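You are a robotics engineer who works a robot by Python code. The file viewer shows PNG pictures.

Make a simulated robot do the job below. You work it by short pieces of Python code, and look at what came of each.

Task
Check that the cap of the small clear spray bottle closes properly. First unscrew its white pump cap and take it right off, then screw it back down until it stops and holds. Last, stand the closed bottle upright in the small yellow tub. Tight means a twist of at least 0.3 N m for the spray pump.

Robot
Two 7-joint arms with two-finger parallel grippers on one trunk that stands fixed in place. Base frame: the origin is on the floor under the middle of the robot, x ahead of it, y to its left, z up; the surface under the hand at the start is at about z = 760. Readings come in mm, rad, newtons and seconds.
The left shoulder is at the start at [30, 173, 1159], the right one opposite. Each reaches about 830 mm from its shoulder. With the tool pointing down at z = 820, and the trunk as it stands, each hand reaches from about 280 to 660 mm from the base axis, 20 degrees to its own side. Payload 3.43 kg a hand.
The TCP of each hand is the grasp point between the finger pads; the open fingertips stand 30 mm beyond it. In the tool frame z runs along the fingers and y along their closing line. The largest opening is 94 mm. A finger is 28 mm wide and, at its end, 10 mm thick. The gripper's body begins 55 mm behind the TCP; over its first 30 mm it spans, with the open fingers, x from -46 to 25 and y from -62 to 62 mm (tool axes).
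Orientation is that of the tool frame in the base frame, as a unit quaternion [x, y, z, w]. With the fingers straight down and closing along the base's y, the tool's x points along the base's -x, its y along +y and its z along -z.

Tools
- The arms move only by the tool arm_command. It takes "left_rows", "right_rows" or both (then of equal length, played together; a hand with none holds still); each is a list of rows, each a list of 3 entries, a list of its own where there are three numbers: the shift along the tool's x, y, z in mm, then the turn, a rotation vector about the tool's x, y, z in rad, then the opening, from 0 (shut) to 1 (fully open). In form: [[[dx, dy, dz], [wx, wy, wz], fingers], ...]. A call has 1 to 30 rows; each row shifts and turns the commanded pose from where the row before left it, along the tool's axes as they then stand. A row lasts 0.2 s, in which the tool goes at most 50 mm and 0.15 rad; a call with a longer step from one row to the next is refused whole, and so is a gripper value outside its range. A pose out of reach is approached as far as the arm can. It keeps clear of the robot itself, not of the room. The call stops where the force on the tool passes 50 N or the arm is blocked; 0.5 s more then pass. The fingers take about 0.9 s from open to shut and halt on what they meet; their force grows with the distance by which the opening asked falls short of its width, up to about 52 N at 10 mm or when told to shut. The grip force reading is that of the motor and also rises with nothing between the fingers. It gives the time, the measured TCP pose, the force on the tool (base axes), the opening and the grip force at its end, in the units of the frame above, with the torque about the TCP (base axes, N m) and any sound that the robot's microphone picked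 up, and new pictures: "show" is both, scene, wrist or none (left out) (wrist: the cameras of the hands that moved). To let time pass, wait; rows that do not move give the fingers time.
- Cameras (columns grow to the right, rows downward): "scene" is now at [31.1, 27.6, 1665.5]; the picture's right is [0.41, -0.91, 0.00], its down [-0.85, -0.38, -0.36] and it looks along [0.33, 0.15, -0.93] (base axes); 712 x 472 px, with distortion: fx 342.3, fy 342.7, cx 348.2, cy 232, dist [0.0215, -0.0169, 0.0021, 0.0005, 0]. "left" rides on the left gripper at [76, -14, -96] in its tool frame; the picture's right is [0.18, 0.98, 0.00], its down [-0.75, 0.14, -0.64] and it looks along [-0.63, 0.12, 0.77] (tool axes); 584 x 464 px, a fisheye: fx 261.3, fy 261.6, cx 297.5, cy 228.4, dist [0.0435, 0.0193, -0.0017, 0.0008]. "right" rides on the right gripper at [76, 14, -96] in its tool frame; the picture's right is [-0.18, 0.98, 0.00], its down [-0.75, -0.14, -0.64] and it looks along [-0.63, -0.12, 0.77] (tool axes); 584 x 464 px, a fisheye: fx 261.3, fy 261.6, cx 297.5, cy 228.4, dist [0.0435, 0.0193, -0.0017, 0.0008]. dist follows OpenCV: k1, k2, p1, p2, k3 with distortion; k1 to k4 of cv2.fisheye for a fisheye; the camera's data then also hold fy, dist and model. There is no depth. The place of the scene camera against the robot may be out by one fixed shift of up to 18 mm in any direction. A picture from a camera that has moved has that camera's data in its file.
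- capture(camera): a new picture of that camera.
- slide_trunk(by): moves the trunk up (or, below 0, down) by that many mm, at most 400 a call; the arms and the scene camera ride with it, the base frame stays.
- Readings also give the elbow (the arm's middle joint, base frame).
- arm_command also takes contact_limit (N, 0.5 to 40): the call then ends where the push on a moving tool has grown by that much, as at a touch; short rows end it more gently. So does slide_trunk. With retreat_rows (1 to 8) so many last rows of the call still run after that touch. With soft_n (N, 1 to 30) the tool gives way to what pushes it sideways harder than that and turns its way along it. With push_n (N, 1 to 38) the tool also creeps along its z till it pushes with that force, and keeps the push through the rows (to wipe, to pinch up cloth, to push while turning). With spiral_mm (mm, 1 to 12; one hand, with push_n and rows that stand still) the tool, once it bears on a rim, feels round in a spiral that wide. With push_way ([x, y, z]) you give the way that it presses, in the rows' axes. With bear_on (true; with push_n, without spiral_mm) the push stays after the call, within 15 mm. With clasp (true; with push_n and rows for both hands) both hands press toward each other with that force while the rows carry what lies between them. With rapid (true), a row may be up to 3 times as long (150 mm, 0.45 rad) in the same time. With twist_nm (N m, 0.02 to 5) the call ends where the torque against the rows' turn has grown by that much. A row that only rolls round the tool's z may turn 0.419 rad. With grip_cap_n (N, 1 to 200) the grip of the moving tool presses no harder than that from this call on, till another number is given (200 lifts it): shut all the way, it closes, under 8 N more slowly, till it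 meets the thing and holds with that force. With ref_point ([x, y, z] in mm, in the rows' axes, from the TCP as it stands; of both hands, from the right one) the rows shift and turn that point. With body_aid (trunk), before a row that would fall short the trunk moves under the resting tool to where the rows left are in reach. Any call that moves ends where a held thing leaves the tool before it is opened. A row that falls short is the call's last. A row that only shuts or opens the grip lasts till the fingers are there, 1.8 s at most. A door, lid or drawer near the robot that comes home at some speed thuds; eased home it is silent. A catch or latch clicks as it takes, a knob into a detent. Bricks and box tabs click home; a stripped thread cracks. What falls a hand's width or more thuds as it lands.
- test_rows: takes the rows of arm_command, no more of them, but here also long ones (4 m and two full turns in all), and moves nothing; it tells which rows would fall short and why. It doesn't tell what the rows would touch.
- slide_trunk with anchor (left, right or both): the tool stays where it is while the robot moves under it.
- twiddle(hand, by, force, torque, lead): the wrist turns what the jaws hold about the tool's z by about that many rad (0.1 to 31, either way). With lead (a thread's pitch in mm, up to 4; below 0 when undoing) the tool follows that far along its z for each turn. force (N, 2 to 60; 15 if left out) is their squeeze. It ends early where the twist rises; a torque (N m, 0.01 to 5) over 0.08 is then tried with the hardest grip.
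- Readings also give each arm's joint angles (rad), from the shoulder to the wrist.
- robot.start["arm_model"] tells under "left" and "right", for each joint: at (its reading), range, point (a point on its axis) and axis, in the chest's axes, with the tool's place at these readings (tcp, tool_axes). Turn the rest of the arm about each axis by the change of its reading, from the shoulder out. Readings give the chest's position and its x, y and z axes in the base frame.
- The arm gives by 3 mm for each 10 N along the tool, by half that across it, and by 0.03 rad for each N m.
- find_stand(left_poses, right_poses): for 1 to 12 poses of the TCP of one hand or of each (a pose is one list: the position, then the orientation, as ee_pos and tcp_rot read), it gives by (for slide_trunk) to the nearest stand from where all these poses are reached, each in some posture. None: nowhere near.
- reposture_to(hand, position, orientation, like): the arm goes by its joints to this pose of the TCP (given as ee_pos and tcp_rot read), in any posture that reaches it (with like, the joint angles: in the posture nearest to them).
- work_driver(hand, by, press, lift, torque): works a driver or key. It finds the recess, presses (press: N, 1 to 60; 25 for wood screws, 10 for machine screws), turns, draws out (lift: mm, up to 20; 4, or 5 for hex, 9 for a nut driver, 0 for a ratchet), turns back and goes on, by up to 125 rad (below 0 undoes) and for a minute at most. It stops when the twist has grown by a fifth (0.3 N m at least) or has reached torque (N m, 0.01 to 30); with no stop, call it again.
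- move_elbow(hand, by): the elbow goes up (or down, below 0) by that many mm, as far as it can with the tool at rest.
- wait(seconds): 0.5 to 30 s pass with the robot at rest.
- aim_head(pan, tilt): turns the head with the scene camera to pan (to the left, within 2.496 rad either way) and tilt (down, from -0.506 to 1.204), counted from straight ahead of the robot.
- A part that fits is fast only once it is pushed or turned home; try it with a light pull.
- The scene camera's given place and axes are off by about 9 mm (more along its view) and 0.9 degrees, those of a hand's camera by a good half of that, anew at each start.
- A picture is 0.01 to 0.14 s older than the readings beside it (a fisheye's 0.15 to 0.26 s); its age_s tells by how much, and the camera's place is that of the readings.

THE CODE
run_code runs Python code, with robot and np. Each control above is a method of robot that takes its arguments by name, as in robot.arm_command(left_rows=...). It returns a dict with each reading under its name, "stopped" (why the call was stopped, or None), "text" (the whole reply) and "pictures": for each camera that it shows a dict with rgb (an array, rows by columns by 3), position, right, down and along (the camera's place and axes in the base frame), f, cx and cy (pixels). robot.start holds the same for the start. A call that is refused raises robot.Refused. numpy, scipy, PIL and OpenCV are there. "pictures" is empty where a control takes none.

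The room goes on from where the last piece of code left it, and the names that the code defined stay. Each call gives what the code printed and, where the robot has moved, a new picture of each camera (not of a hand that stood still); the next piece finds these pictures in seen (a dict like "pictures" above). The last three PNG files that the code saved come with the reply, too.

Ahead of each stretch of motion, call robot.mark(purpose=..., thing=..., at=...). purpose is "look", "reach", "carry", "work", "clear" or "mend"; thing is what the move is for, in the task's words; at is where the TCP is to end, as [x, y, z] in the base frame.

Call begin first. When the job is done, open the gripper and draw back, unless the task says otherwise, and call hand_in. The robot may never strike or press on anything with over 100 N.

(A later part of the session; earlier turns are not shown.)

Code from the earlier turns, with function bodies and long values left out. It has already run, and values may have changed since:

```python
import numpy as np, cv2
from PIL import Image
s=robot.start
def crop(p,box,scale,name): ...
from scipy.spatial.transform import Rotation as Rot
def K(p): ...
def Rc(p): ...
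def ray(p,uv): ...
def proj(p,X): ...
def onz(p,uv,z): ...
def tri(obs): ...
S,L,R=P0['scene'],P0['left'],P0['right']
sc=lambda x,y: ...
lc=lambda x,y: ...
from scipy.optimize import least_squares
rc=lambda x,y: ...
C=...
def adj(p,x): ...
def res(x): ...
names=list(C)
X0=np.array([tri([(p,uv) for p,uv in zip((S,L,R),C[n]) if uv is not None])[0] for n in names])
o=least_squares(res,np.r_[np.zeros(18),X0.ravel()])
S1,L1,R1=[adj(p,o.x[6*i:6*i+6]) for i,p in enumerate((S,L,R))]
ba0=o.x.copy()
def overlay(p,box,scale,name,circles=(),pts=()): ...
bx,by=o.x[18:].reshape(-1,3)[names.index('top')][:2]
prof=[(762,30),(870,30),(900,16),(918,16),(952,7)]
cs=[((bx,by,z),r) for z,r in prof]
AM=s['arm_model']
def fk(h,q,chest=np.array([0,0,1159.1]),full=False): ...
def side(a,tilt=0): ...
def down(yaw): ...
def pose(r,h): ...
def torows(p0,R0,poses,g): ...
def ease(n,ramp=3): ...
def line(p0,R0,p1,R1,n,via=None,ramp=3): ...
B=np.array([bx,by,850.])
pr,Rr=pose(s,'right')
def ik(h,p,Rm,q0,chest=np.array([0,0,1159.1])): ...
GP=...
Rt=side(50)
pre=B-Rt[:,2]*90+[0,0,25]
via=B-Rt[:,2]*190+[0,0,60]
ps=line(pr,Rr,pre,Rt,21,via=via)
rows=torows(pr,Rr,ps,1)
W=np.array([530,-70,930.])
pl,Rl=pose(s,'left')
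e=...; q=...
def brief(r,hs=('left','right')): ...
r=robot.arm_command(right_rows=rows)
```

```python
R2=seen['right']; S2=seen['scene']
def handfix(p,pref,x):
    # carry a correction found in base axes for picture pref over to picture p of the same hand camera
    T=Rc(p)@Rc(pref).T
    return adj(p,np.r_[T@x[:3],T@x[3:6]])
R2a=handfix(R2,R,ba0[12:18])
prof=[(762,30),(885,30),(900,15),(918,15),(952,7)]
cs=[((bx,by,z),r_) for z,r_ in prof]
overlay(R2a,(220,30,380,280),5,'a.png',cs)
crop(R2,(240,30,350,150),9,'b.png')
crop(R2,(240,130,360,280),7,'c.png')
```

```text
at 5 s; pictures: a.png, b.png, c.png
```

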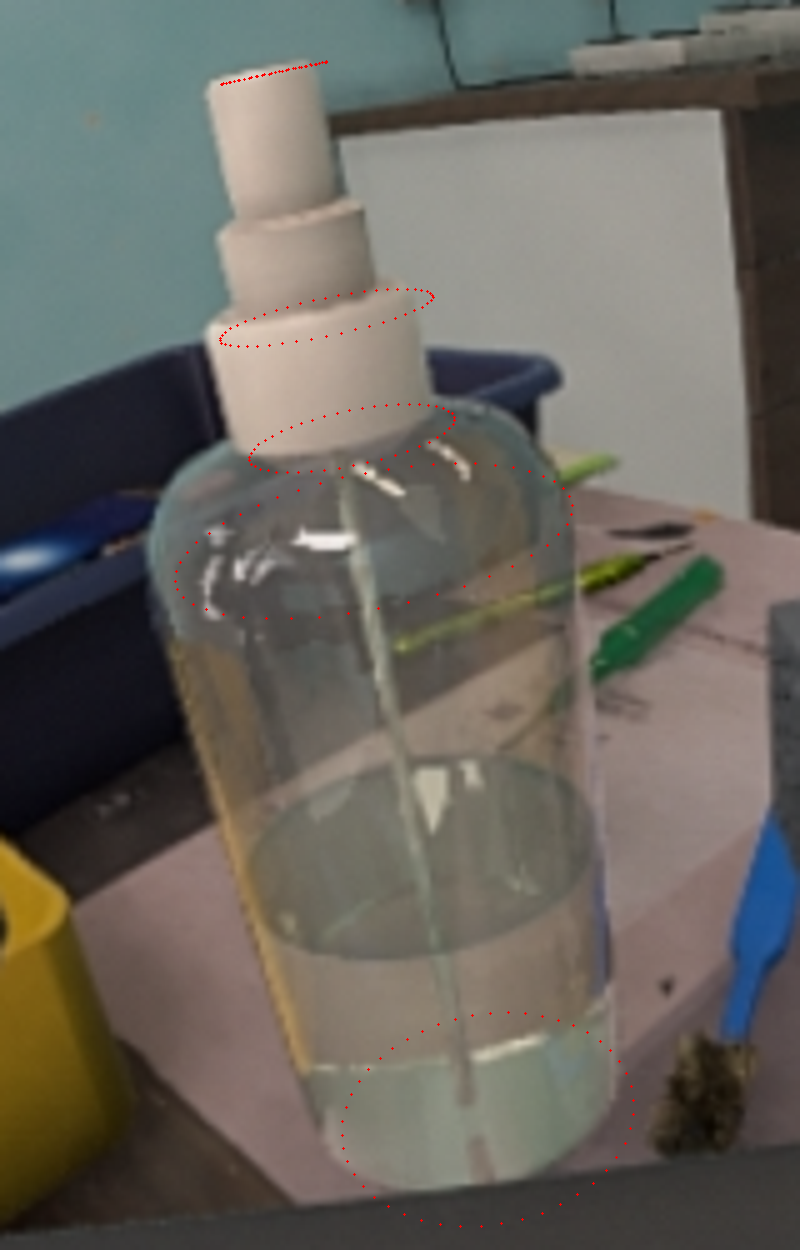

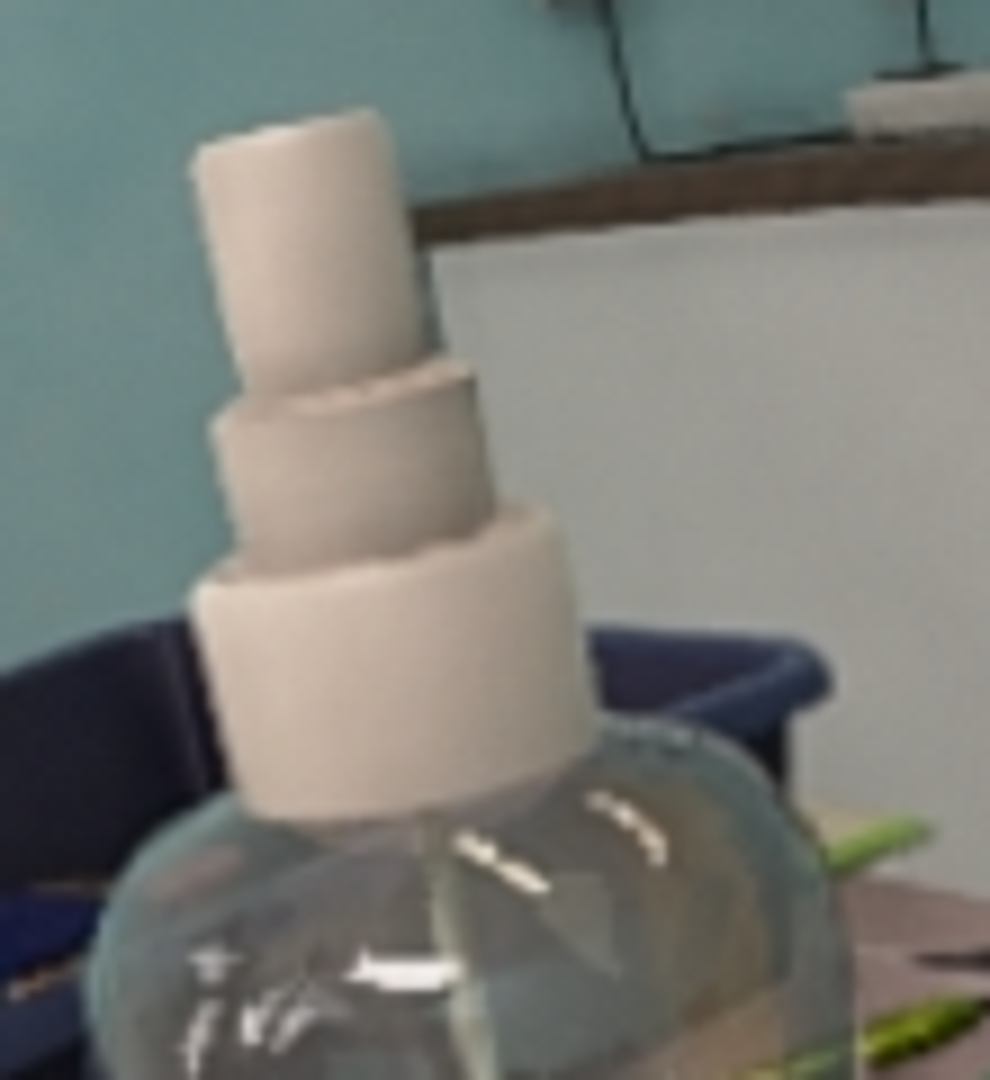

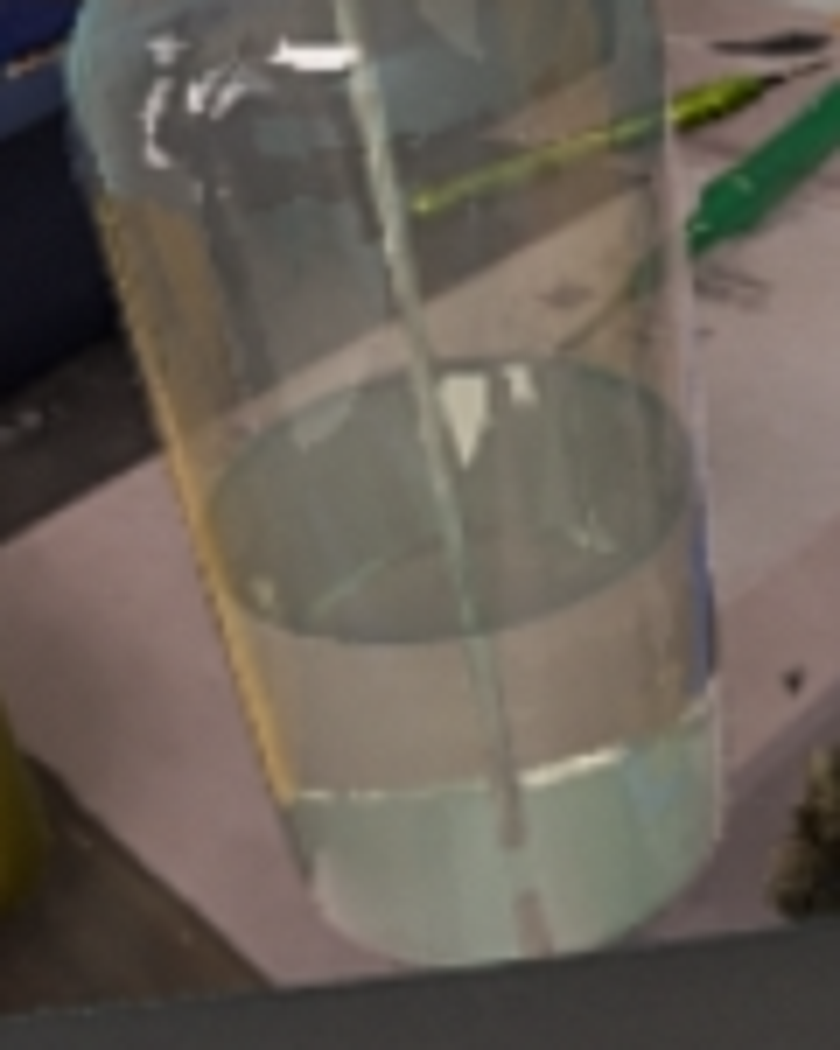

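```python
def cc(x0,y0,k): return lambda x,y:(x0+x/k-.5,y0+y/k-.5)
c2=cc(240,30,9)
extra={'top':c2(283,130),'collar':c2(394,665)}
def res2(x):
    r=list(res(x)); p=handfix(R2,R,x[12:18]); X=x[18:].reshape(-1,3)
    for n,uv in extra.items(): r+=list((proj(p,X[names.index(n)])[0]-uv)/.6)
    r+=list((X[names.index('top')][:2]-X[names.index('collar')][:2])/.3)
    return np.array(r)
o=least_squares(res2,ba0); print(o.cost,o.x[:18].reshape(3,6))
for n,X in zip(names,o.x[18:].reshape(-1,3)): print(n,X)
ba1=o.x.copy()
print(tri([(R2,extra['top']),(L,C['top'][1])]))
```

```text
8.928730354478468 [[-6.767 -7.075  6.382 -0.003 -0.002 -0.012]
 [ 0.334  1.444 -2.43   0.006  0.004  0.004]
 [ 0.717  0.589  1.644 -0.001 -0.003  0.001]]
dot [507.92  -90.775 773.124]
blue [619.662 160.514 775.434]
pink [627.129 198.139 771.284]
batt [ 650.527 -204.592  765.225]
bit [ 621.133 -264.012  763.303]
t1 [567.155  83.669 820.534]
t2 [564.174 -28.415 824.177]
t3 [424.64  -27.99  821.538]
t4 [425.135  82.237 820.551]
top [616.941 -70.936 952.182]
collar [616.789 -70.906 909.638]
(array([616.215, -74.318, 955.088]), [2.3, 2.3])
at 5 s; pictures: none, as the robot has not moved
```

```python
B=np.array([616.9,-71.0,850.])
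pr,Rr=pose(r,'right')
ps=line(pr,Rr,B,Rt,7,via=B-Rt[:,2]*45+[0,0,4],ramp=2.5)
rows=torows(pr,Rr,ps,1)+[[[0,0,0],[0,0,0],0]]
r=robot.arm_command(right_rows=rows,grip_cap_n=35)
brief(r); print(r['text'][-400:])
```

```text
t 7.9 stopped None
left [442.3, 169.5, 1150.8] [0.001, 1.0, -0.001, 0.0] F [0.5, 0.9, 0.1] M [0.04, 0.01, -0.02] w 94.0 0.0 q [-0.157, 0.333, 0.017, 1.731, -0.382, 1.168, 0.342]
right [618.0, -69.6, 851.0] [0.641, 0.298, 0.642, -0.298] F [0.8, -0.5, 0.4] M [0.0, 0.03, 0.02] w 71.1 30.7 q [0.66, 1.604, 0.552, 1.201, 1.299, 0.791, 0.204]
0.02]
right_grip_width: 71.1
right_grip_force: 30.7
right_joint angles: [0.66, 1.604, 0.552, 1.201, 1.299, 0.791, 0.204]
right_elbow: [294.8, -329.0, 1055.9]
right joints allow a turn about the tool's z of: [2.793, -4.014]
trunk travel left (down, up): [-276.0, 134.0]
chest position: [-0.2, -0.0, 1159.1]
chest axes: [[1.0, 0.0, 0.0], [0.0, 1.0, 0.0], [0.0, 0.0, 1.0]]
head pan, tilt: [0.422, 1.201]
at 8 s; pictures: scene, right
```

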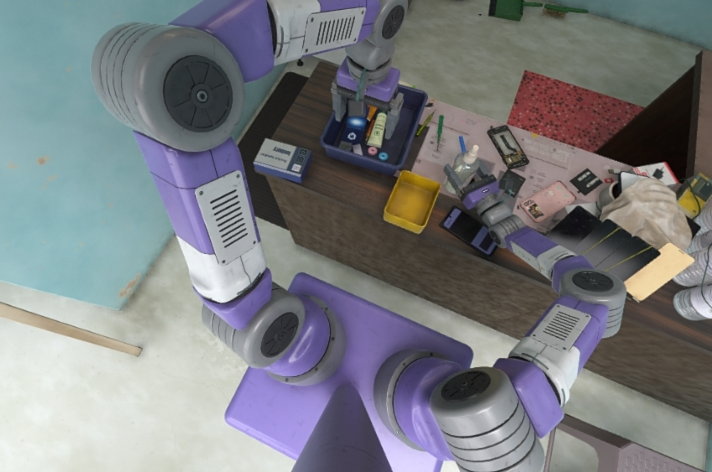

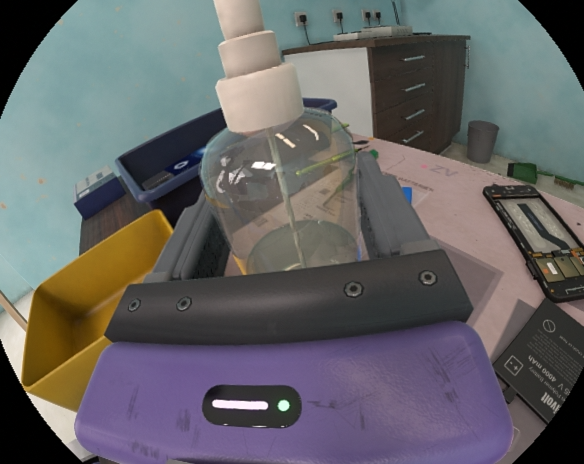

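```python
r=robot.wait(seconds=0.5); brief(r,('right',))
R3=robot.capture(camera='right')['pictures']['right']
crop(R3,(130,0,460,300),3,'a.png')
```

```text
t 8.4 stopped None
right [618.1, -69.6, 851.0] [0.64, 0.299, 0.641, -0.299] F [-0.6, 0.5, -0.5] M [0.01, -0.01, 0.0] w 71.1 30.8 q [0.66, 1.604, 0.552, 1.201, 1.299, 0.791, 0.204]
at 8 s; pictures: scene, right, a.png
```

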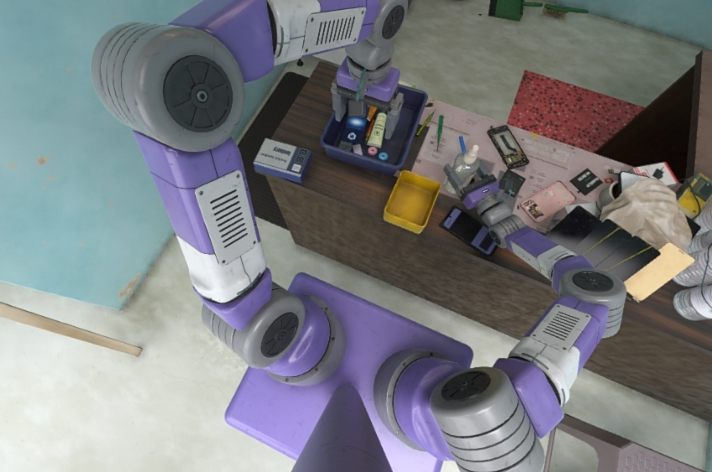

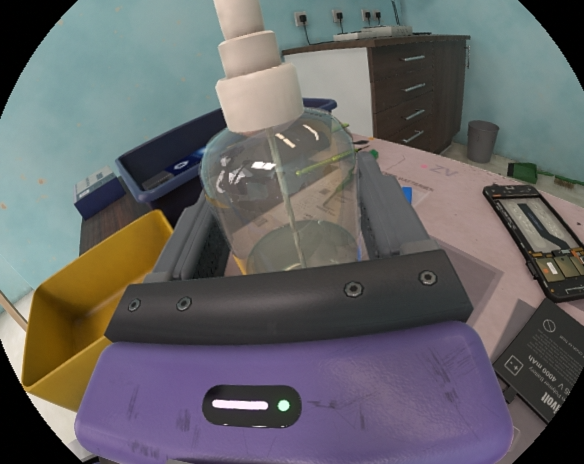

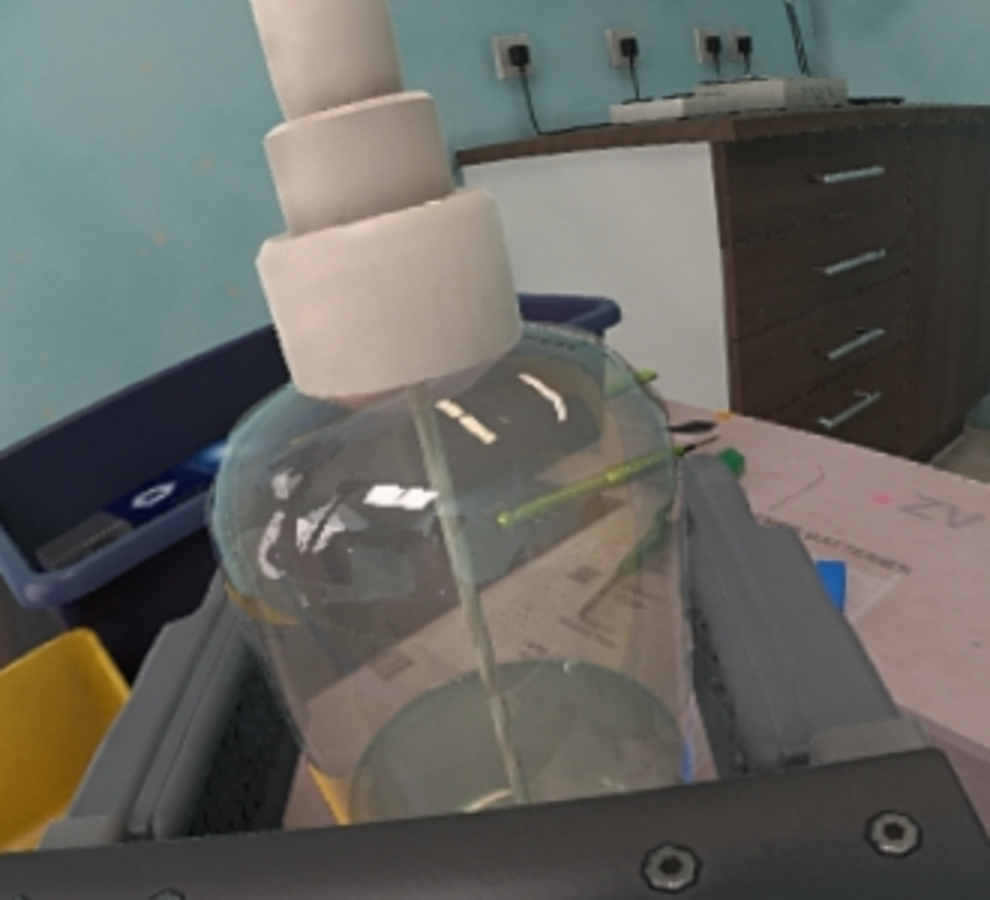

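```python
R3a=handfix(R3,R,ba1[12:18]); pr,Rr=pose(r,'right')
prof=[(865,31),(837,31),(885,31),(901,15),(919,15)]
cs=[((B[0],B[1],z),r_) for z,r_ in prof]
pts=[pr+Rr@np.array([x,y,z]) for x in (14,-14) for y in (-35.5,35.5) for z in (30,0,-30)]
overlay(R3a,(150,40,430,300),4,'a.png',cs,pts)
R2a=handfix(R2,R,ba1[12:18])
p2=np.array([559.7,-143.0,874.6])
overlay(R2a,(130,120,470,300),4,'b.png',[],[p2+Rr@np.array([x,y,z]) for x in (14,-14) for y in (-47,47) for z in (30,0,-30)])
crop(seen['scene'],(420,130,520,230),10,'c.png')
```

```text
at 8 s; pictures: a.png, b.png, c.png
```

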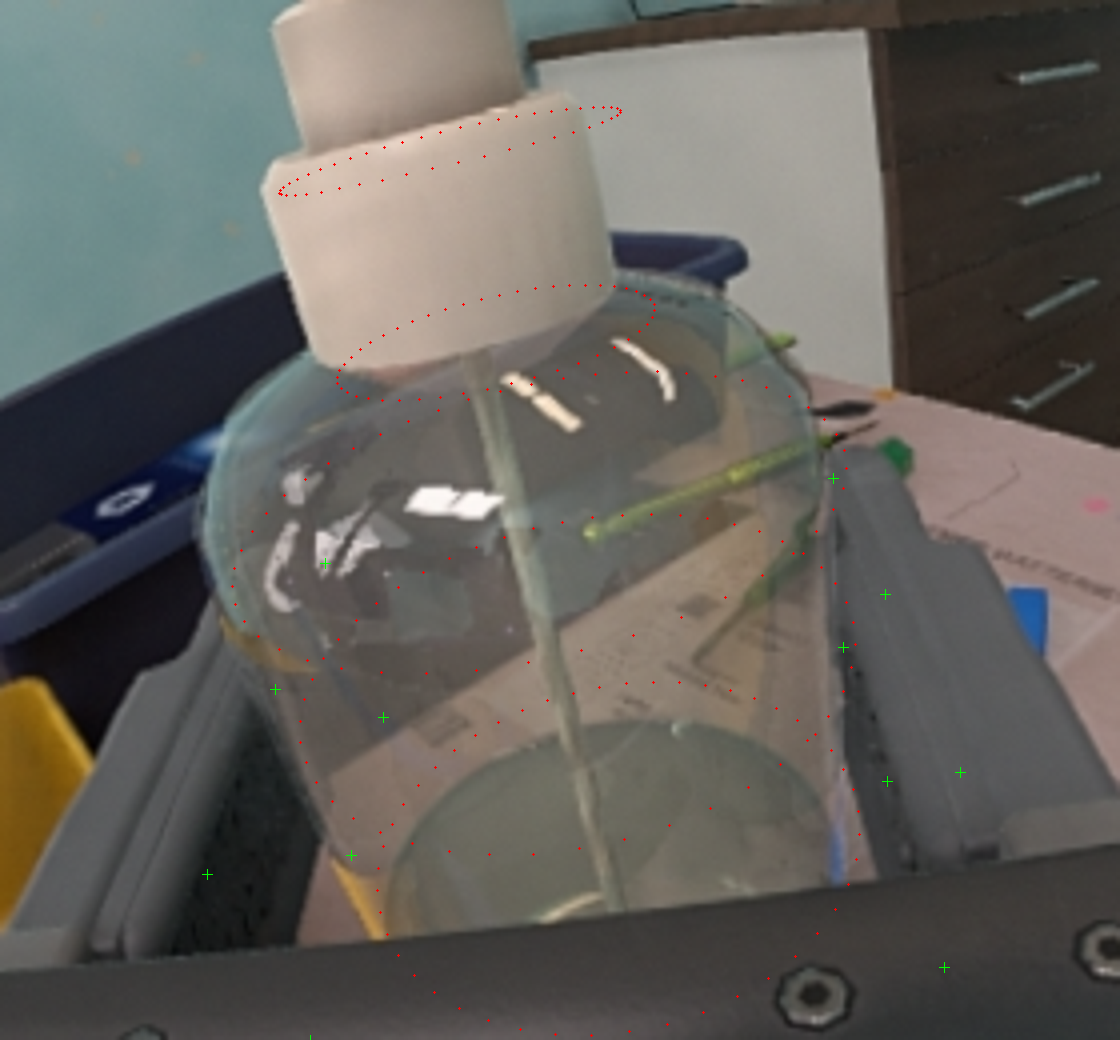

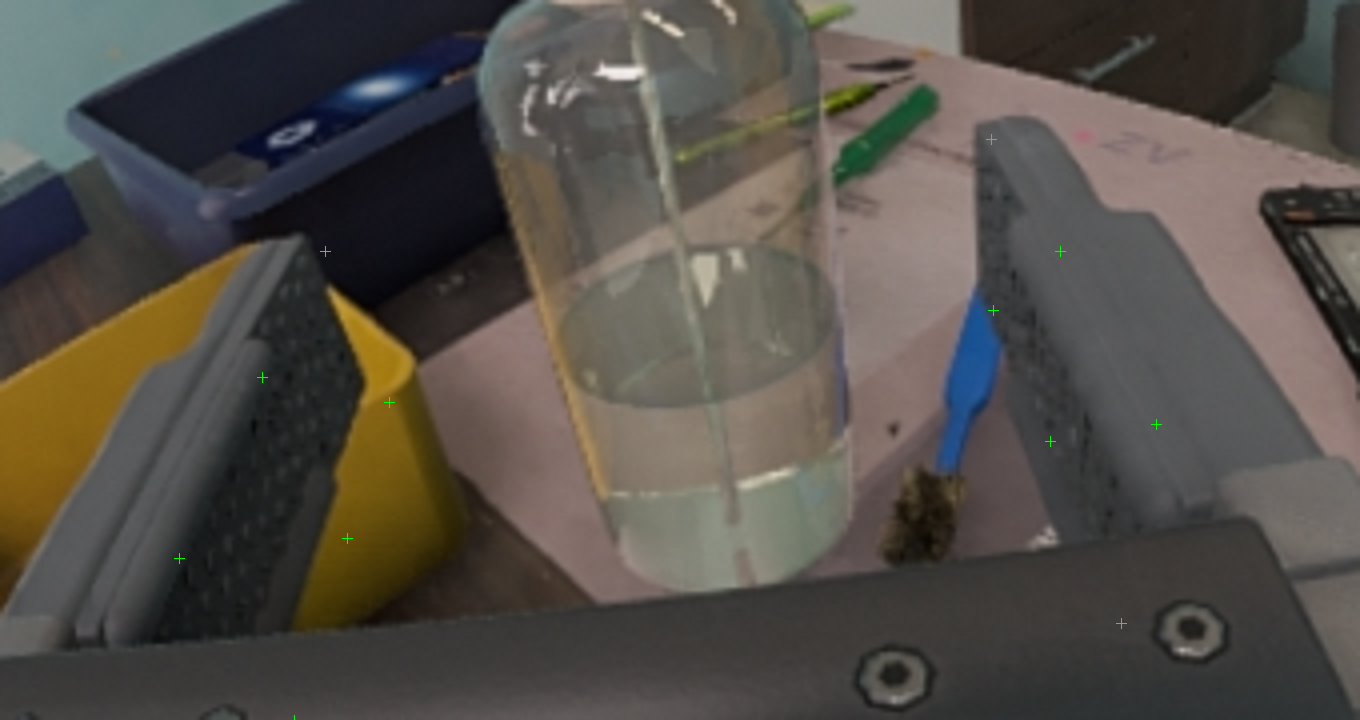

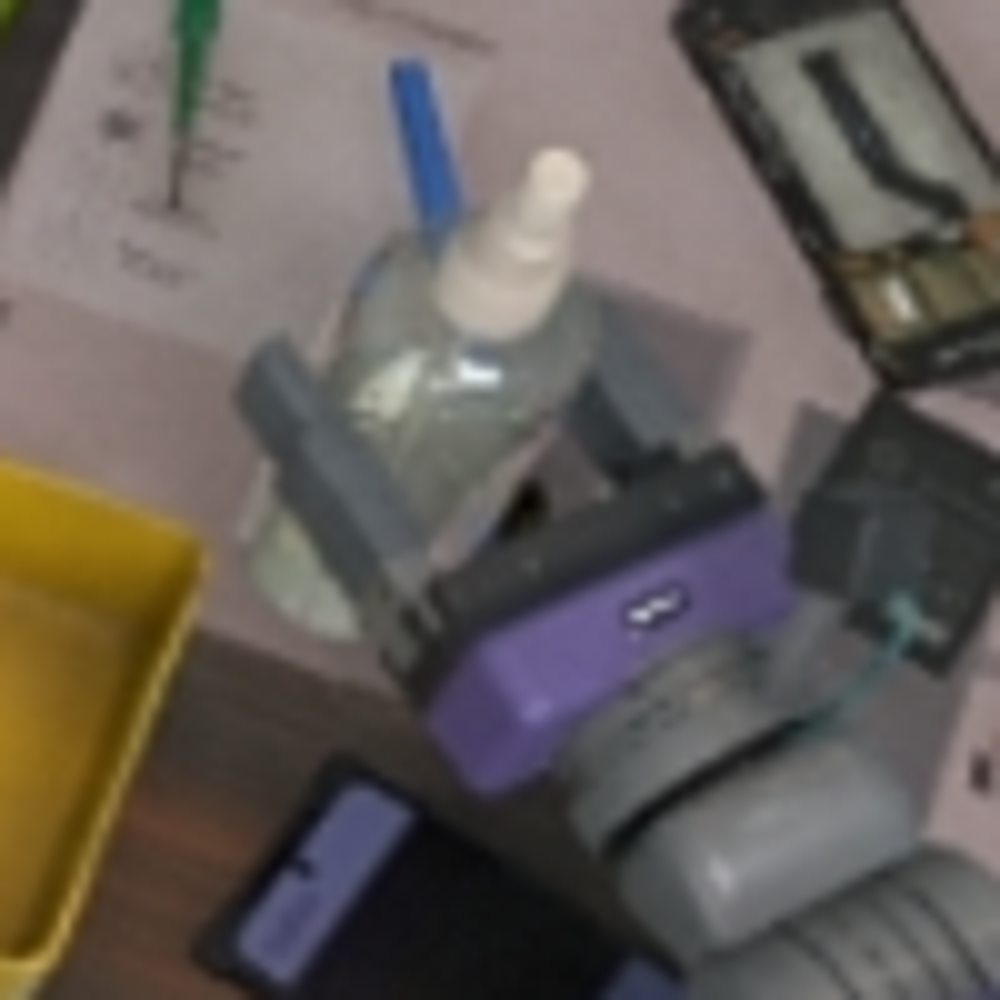

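```python
c3=cc(150,40,4); c2b=cc(240,130,7); c2f=cc(130,120,4)
sil=[(R3,[c3(263,190),c3(314,348),c3(578,115),c3(612,280)],0),(R2,[c2(192,600),c2(243,795),c2(555,530),c2(597,735)],0),
(R3,[c3(222,620),c3(268,715),c3(330,855),c3(828,500),c3(838,650),c3(845,800)],1),(R2,[c2b(92,200),c2b(180,500),c2b(272,800),c2b(668,100),c2b(700,400),c2b(722,780)],1)]
for p,uvs,k in sil:
    print(p['position'],[round(float(np.degrees(np.arctan2(*ray(p,uv)[1][[1,0]]))),2) for uv in uvs])
def axd(p,uv,c):
    o_,d=ray(p,uv); d=d[:2]/np.linalg.norm(d[:2]); v=c[:2]-o_[:2]; return abs(d[0]*v[1]-d[1]*v[0])
tips=[((14,-47,30),c2f(305,238)),((14,47,30),c2f(978,122)),((-14,-47,30),c2f(366,385)),((-14,47,30),c2f(977,292))]
def res3(x):
    r_=list(res2(x[:-2])); X=x[18:-2].reshape(-1,3); c=X[names.index('collar')]
    for p,uvs,k in sil:
        pa=handfix(p,R,x[12:18])
        r_+=[(axd(pa,uv,c)-x[-2+k])/(.3 if k==0 else .6) for uv in uvs]
    pa=handfix(R2,R,x[12:18])
    for t,uv in tips: r_+=list((proj(pa,p2+Rr@np.array(t))[0]-uv)/1.5)
    return np.array(r_)
o=least_squares(res3,np.r_[ba1,15,32]); print(o.cost,o.x[:18].reshape(3,6),o.x[-2:]); print(o.fun[-28:].round(1))
for n,X in zip(names,o.x[18:-2].reshape(-1,3)): print(n,X)
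```

```text
[ 567.  -151.3  928.9] [68.01, 67.93, 51.52, 51.39]
[ 509.1 -225.1  951.5] [59.49, 59.44, 50.88, 50.77]
[ 567.  -151.3  928.9] [78.18, 78.01, 78.27, 40.81, 40.76, 40.7]
[ 509.1 -225.1  951.5] [64.8, 64.93, 65.03, 45.44, 45.53, 46.17]
33.39228737294969 [[-6.182 -5.215  4.928 -0.01  -0.001 -0.007]
 [ 0.728  1.467 -4.966  0.002  0.005  0.009]
 [ 3.653  5.818  2.181 -0.021 -0.     0.002]] [14.262 31.726]
[ 0.8  0.2 -2.  -1.1  0.1 -0.7  0.7  2.  -0.6 -1.1 -0.5 -0.2 -0.   0.2
  0.1  0.6  1.   1.5  1.1 -2.2  0.2 -0.7 -1.   0.5  0.8  0.1 -0.1  1.3]
dot [509.901 -93.072 769.378]
blue [622.999 160.045 765.512]
pink [630.884 198.291 760.096]
batt [ 654.205 -207.088  761.364]
bit [ 624.257 -266.558  761.284]
t1 [569.252  82.382 813.986]
t2 [565.993 -29.955 820.174]
t3 [426.032 -29.996 818.329]
t4 [426.369  80.28  814.949]
top [618.283 -71.123 949.832]
collar [618.08  -71.074 906.988]
at 8 s; pictures: none, as the robot has not moved
```

```python
W=np.array([510.,-62.,925.])
pr,Rr=pose(r,'right')
ps=line(pr,Rr,W,Rt,10,via=pr+[0,0,78],ramp=3.5)
rows=torows(pr,Rr,ps,0)
print(robot.test_rows(right_rows=rows)['text'])
robot.mark(purpose='carry',thing='small clear spray bottle',at=[float(v) for v in W])
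r=robot.arm_command(right_rows=rows)
brief(r)
```

```text
every row is in reach
t 10.8 stopped None
left [442.3, 169.4, 1150.7] [0.001, 1.0, -0.001, 0.0] F [0.1, 0.1, -0.1] M [0.03, 0.02, -0.04] w 94.0 0.0 q [-0.157, 0.333, 0.017, 1.731, -0.382, 1.168, 0.342]
right [507.9, -62.7, 925.8] [0.641, 0.298, 0.642, -0.297] F [0.0, 1.0, -2.0] M [-0.03, 0.02, 0.0] w 71.1 30.6 q [0.946, 1.391, 0.686, 1.899, 1.59, 0.632, -0.325]
at 11 s; pictures: scene, right
```

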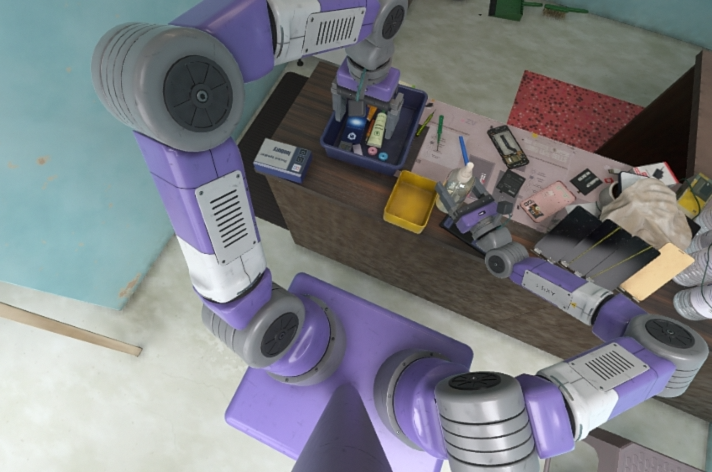

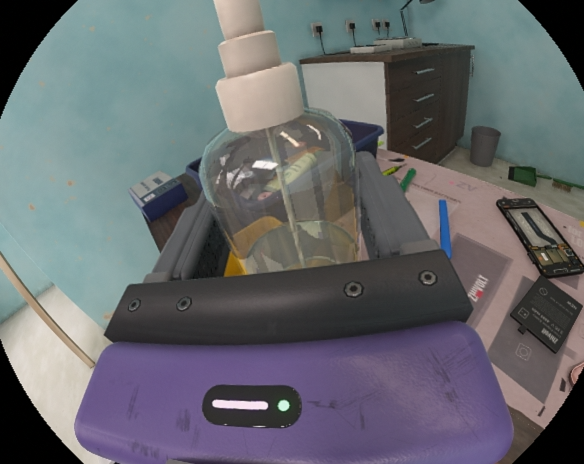

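```python
R4=seen['right']; S4=seen['scene']; L4=robot.capture(camera='left')['pictures']['left']
pr,Rr=pose(r,'right'); pl,Rl=pose(r,'left')
A=pr+Rr[:,2]*3
tgt=np.array([A[0],A[1],1046.]); via=np.array([A[0],A[1],1150.])
n=18; ps=[]
yaw0=np.degrees(np.arctan2(Rl[1,0],Rl[0,0]))%360
for u,u2 in zip(ease(n,3),ease(n,2.5)):
    ps.append(((1-u)**2*pl+2*u*(1-u)*via+u*u*tgt,down(yaw0+(5-yaw0)*u2)))
g=[1-.45*min(1,(i+1)/8) for i in range(n)]
rows=torows(pl,down(yaw0),ps,g)
for w in rows: w[1][0]=w[1][1]=0.
print([ (round(float(np.hypot(*(p-tgt)[:2]))),round(p[2]-30)) for p,_ in ps])
print(robot.test_rows(left_rows=rows)['text'])
robot.mark(purpose='reach',thing='white pump cap',at=[float(A[0]),float(A[1]),1010.])
try:
    r=robot.arm_command(left_rows=rows); brief(r); print([l for l in r['text'].split('\n') if 'allow' in l])
except robot.Refused as e: print('refused',e)
R5=robot.capture(camera='right')['pictures']['right']; crop(R5,(130,0,400,200),4,'a.png')
Image.fromarray(L4['rgb']).save('b.png')
```

```text
[(232, 1121), (215, 1120), (190, 1119), (163, 1117), (138, 1114), (116, 1111), (95, 1106), (76, 1101), (60, 1094), (45, 1087), (33, 1079), (22, 1070), (14, 1060), (7, 1049), (3, 1038), (1, 1027), (0, 1019), (0, 1016)]
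every row is in reach
refused row 3 steps farther than a row can; nothing moved
at 11 s; pictures: scene, a.png, b.png
```

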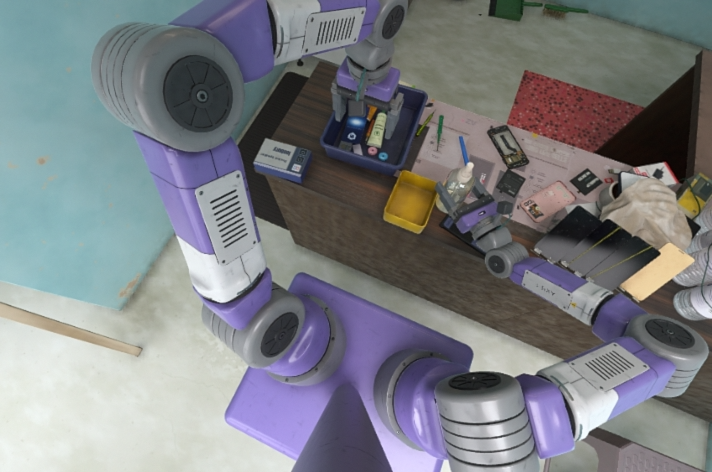

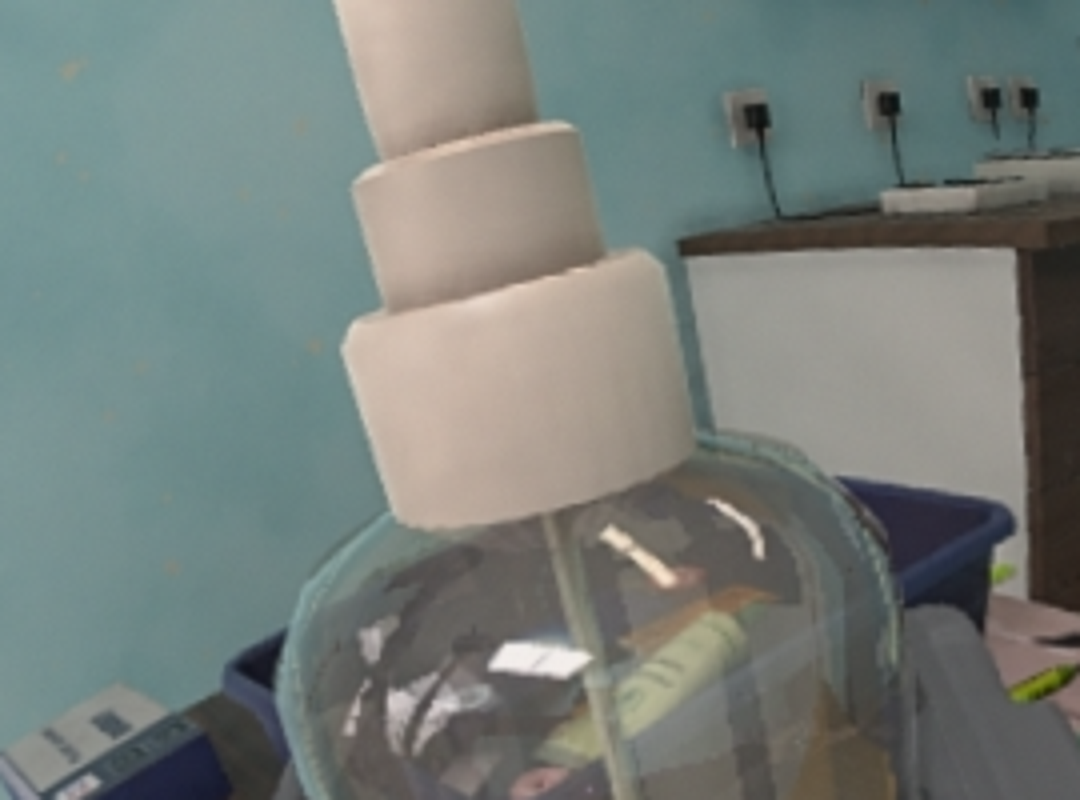

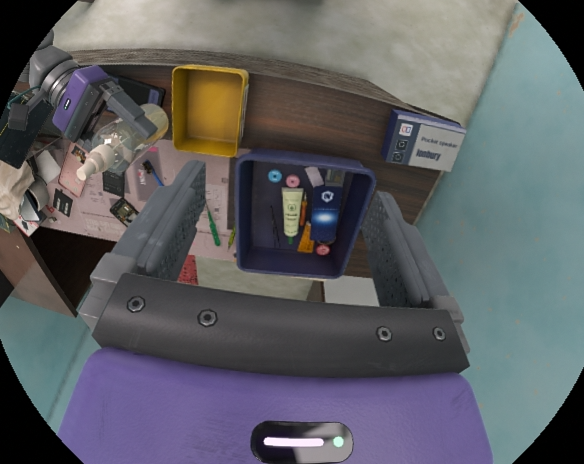

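```python
n=23; ps=[]
for u,u2 in zip(ease(n,3),ease(n,2.2)):
    ps.append(((1-u)**2*pl+2*u*(1-u)*via+u*u*tgt,down(yaw0+(5-yaw0)*u2)))
g=[1-.45*min(1,(i+1)/8) for i in range(n)]
rows=torows(pl,Rl,ps,g); print(max(np.linalg.norm(w[1]) for w in rows))
r=robot.arm_command(left_rows=rows); brief(r); print([l for l in r['text'].split('\n') if 'allow' in l]); print(tgt)
R5=robot.capture(camera='right')['pictures']['right']; crop(R5,(100,0,430,200),4,'a.png')
```

```text
0.14410123661040425
t 15.9 stopped None
left [509.9, -59.9, 1045.0] [0.999, 0.043, 0.0, 0.0] F [-0.3, -0.3, -0.5] M [-0.06, -0.03, -0.03] w 52.1 0.0 q [-0.171, 1.026, 0.562, 1.274, -0.819, 1.271, -2.129]
right [508.3, -62.5, 925.7] [0.641, 0.298, 0.641, -0.298] F [0.2, 0.1, -1.8] M [-0.01, -0.03, -0.01] w 71.1 30.4 q [0.946, 1.391, 0.686, 1.897, 1.59, 0.632, -0.323]
["left joints allow a turn about the tool's z of: [1.047, -6.109]"]
[ 509.838  -60.41  1046.   ]
at 16 s; pictures: scene, right, left, a.png
```

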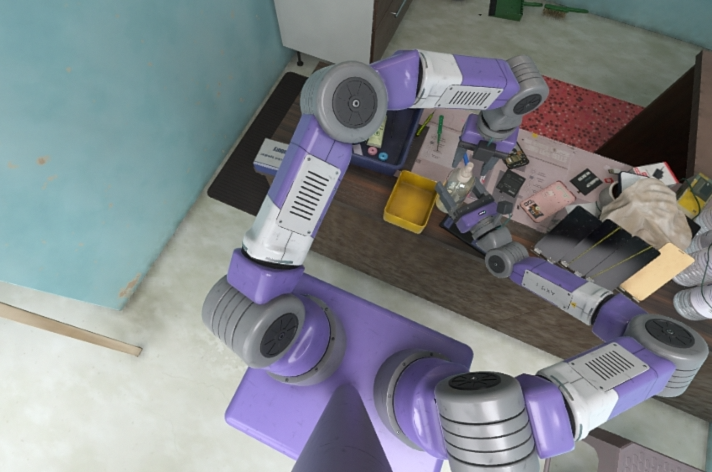

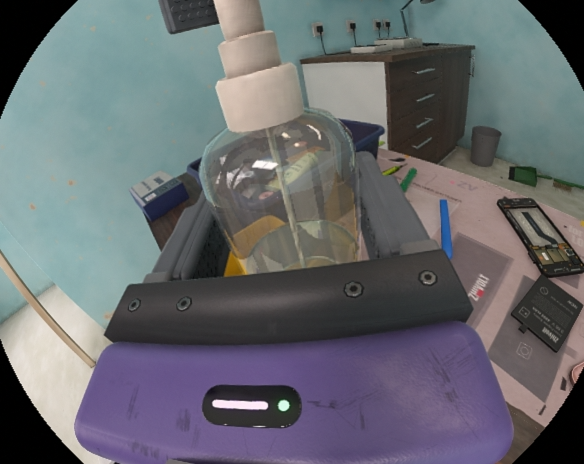

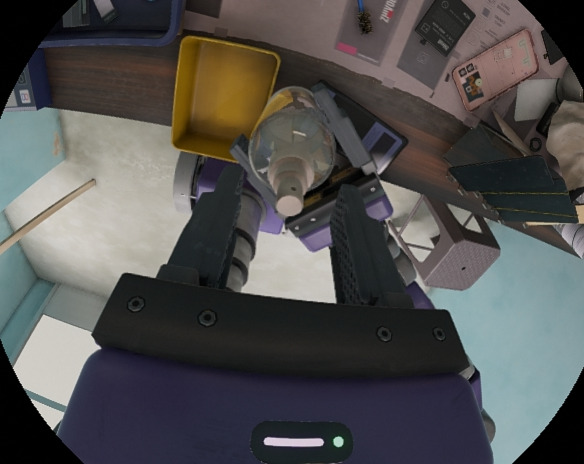

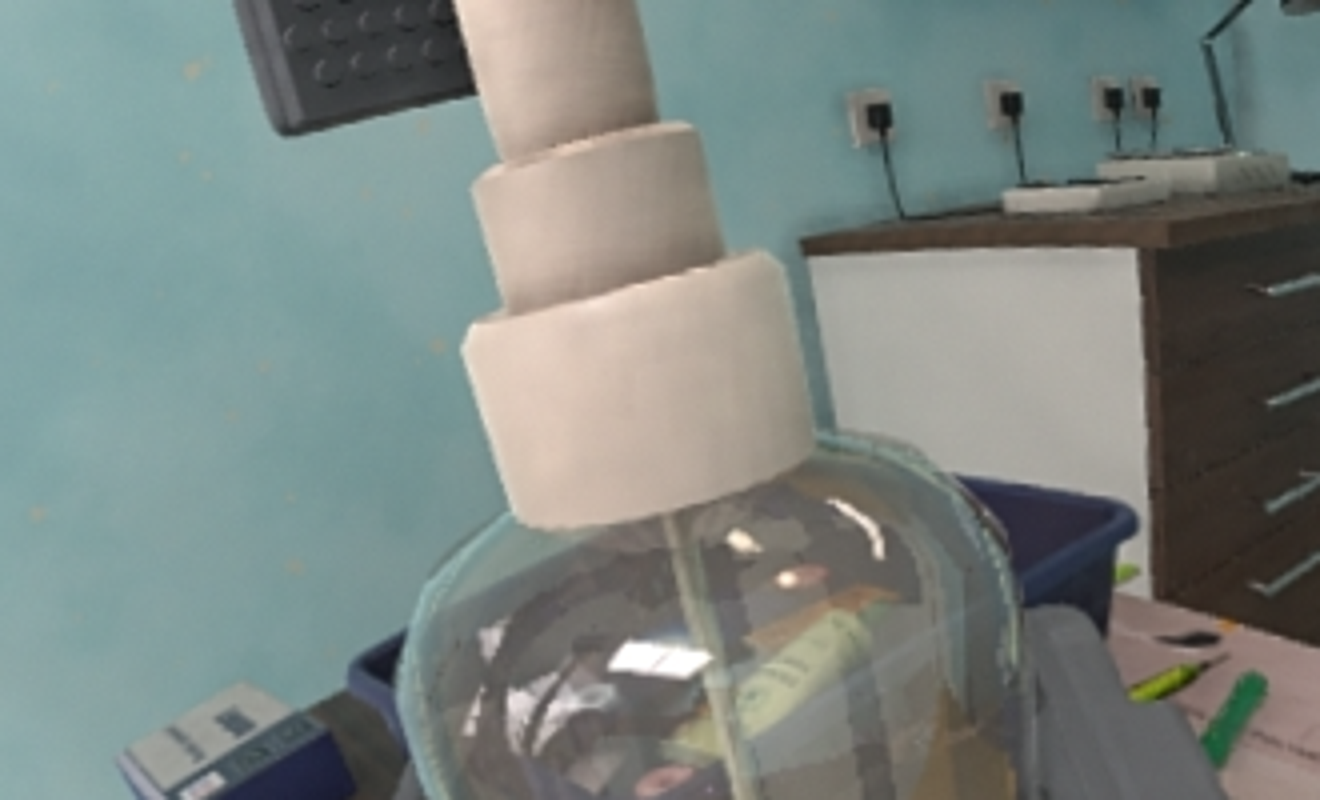

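```python
L5=seen['left']; S5=seen['scene']; r5=r
pl,Rl=pose(r,'left'); pr,Rr=pose(r,'right')
pts=[pl+Rl@np.array([x,y,30]) for x in (14,-14) for y in (-26.05,26.05)]
cs=[((pl[0],pl[1],z),r_) for z,r_ in [(1027,7.5),(995,14.8),(977,14.8),(837,32)]]
overlay(L5,(205,80,375,260),6,'a.png',cs,pts)
im=Image.fromarray((255*(L5['rgb']/255.)**.6).astype(np.uint8)).crop((205,140,375,270)); im.resize((im.width*8,im.height*8),Image.BICUBIC).save('b.png')
overlay(R5,(140,0,400,150),5,'c.png',cs,pts)
```

```text
at 16 s; pictures: a.png, b.png, c.png
```

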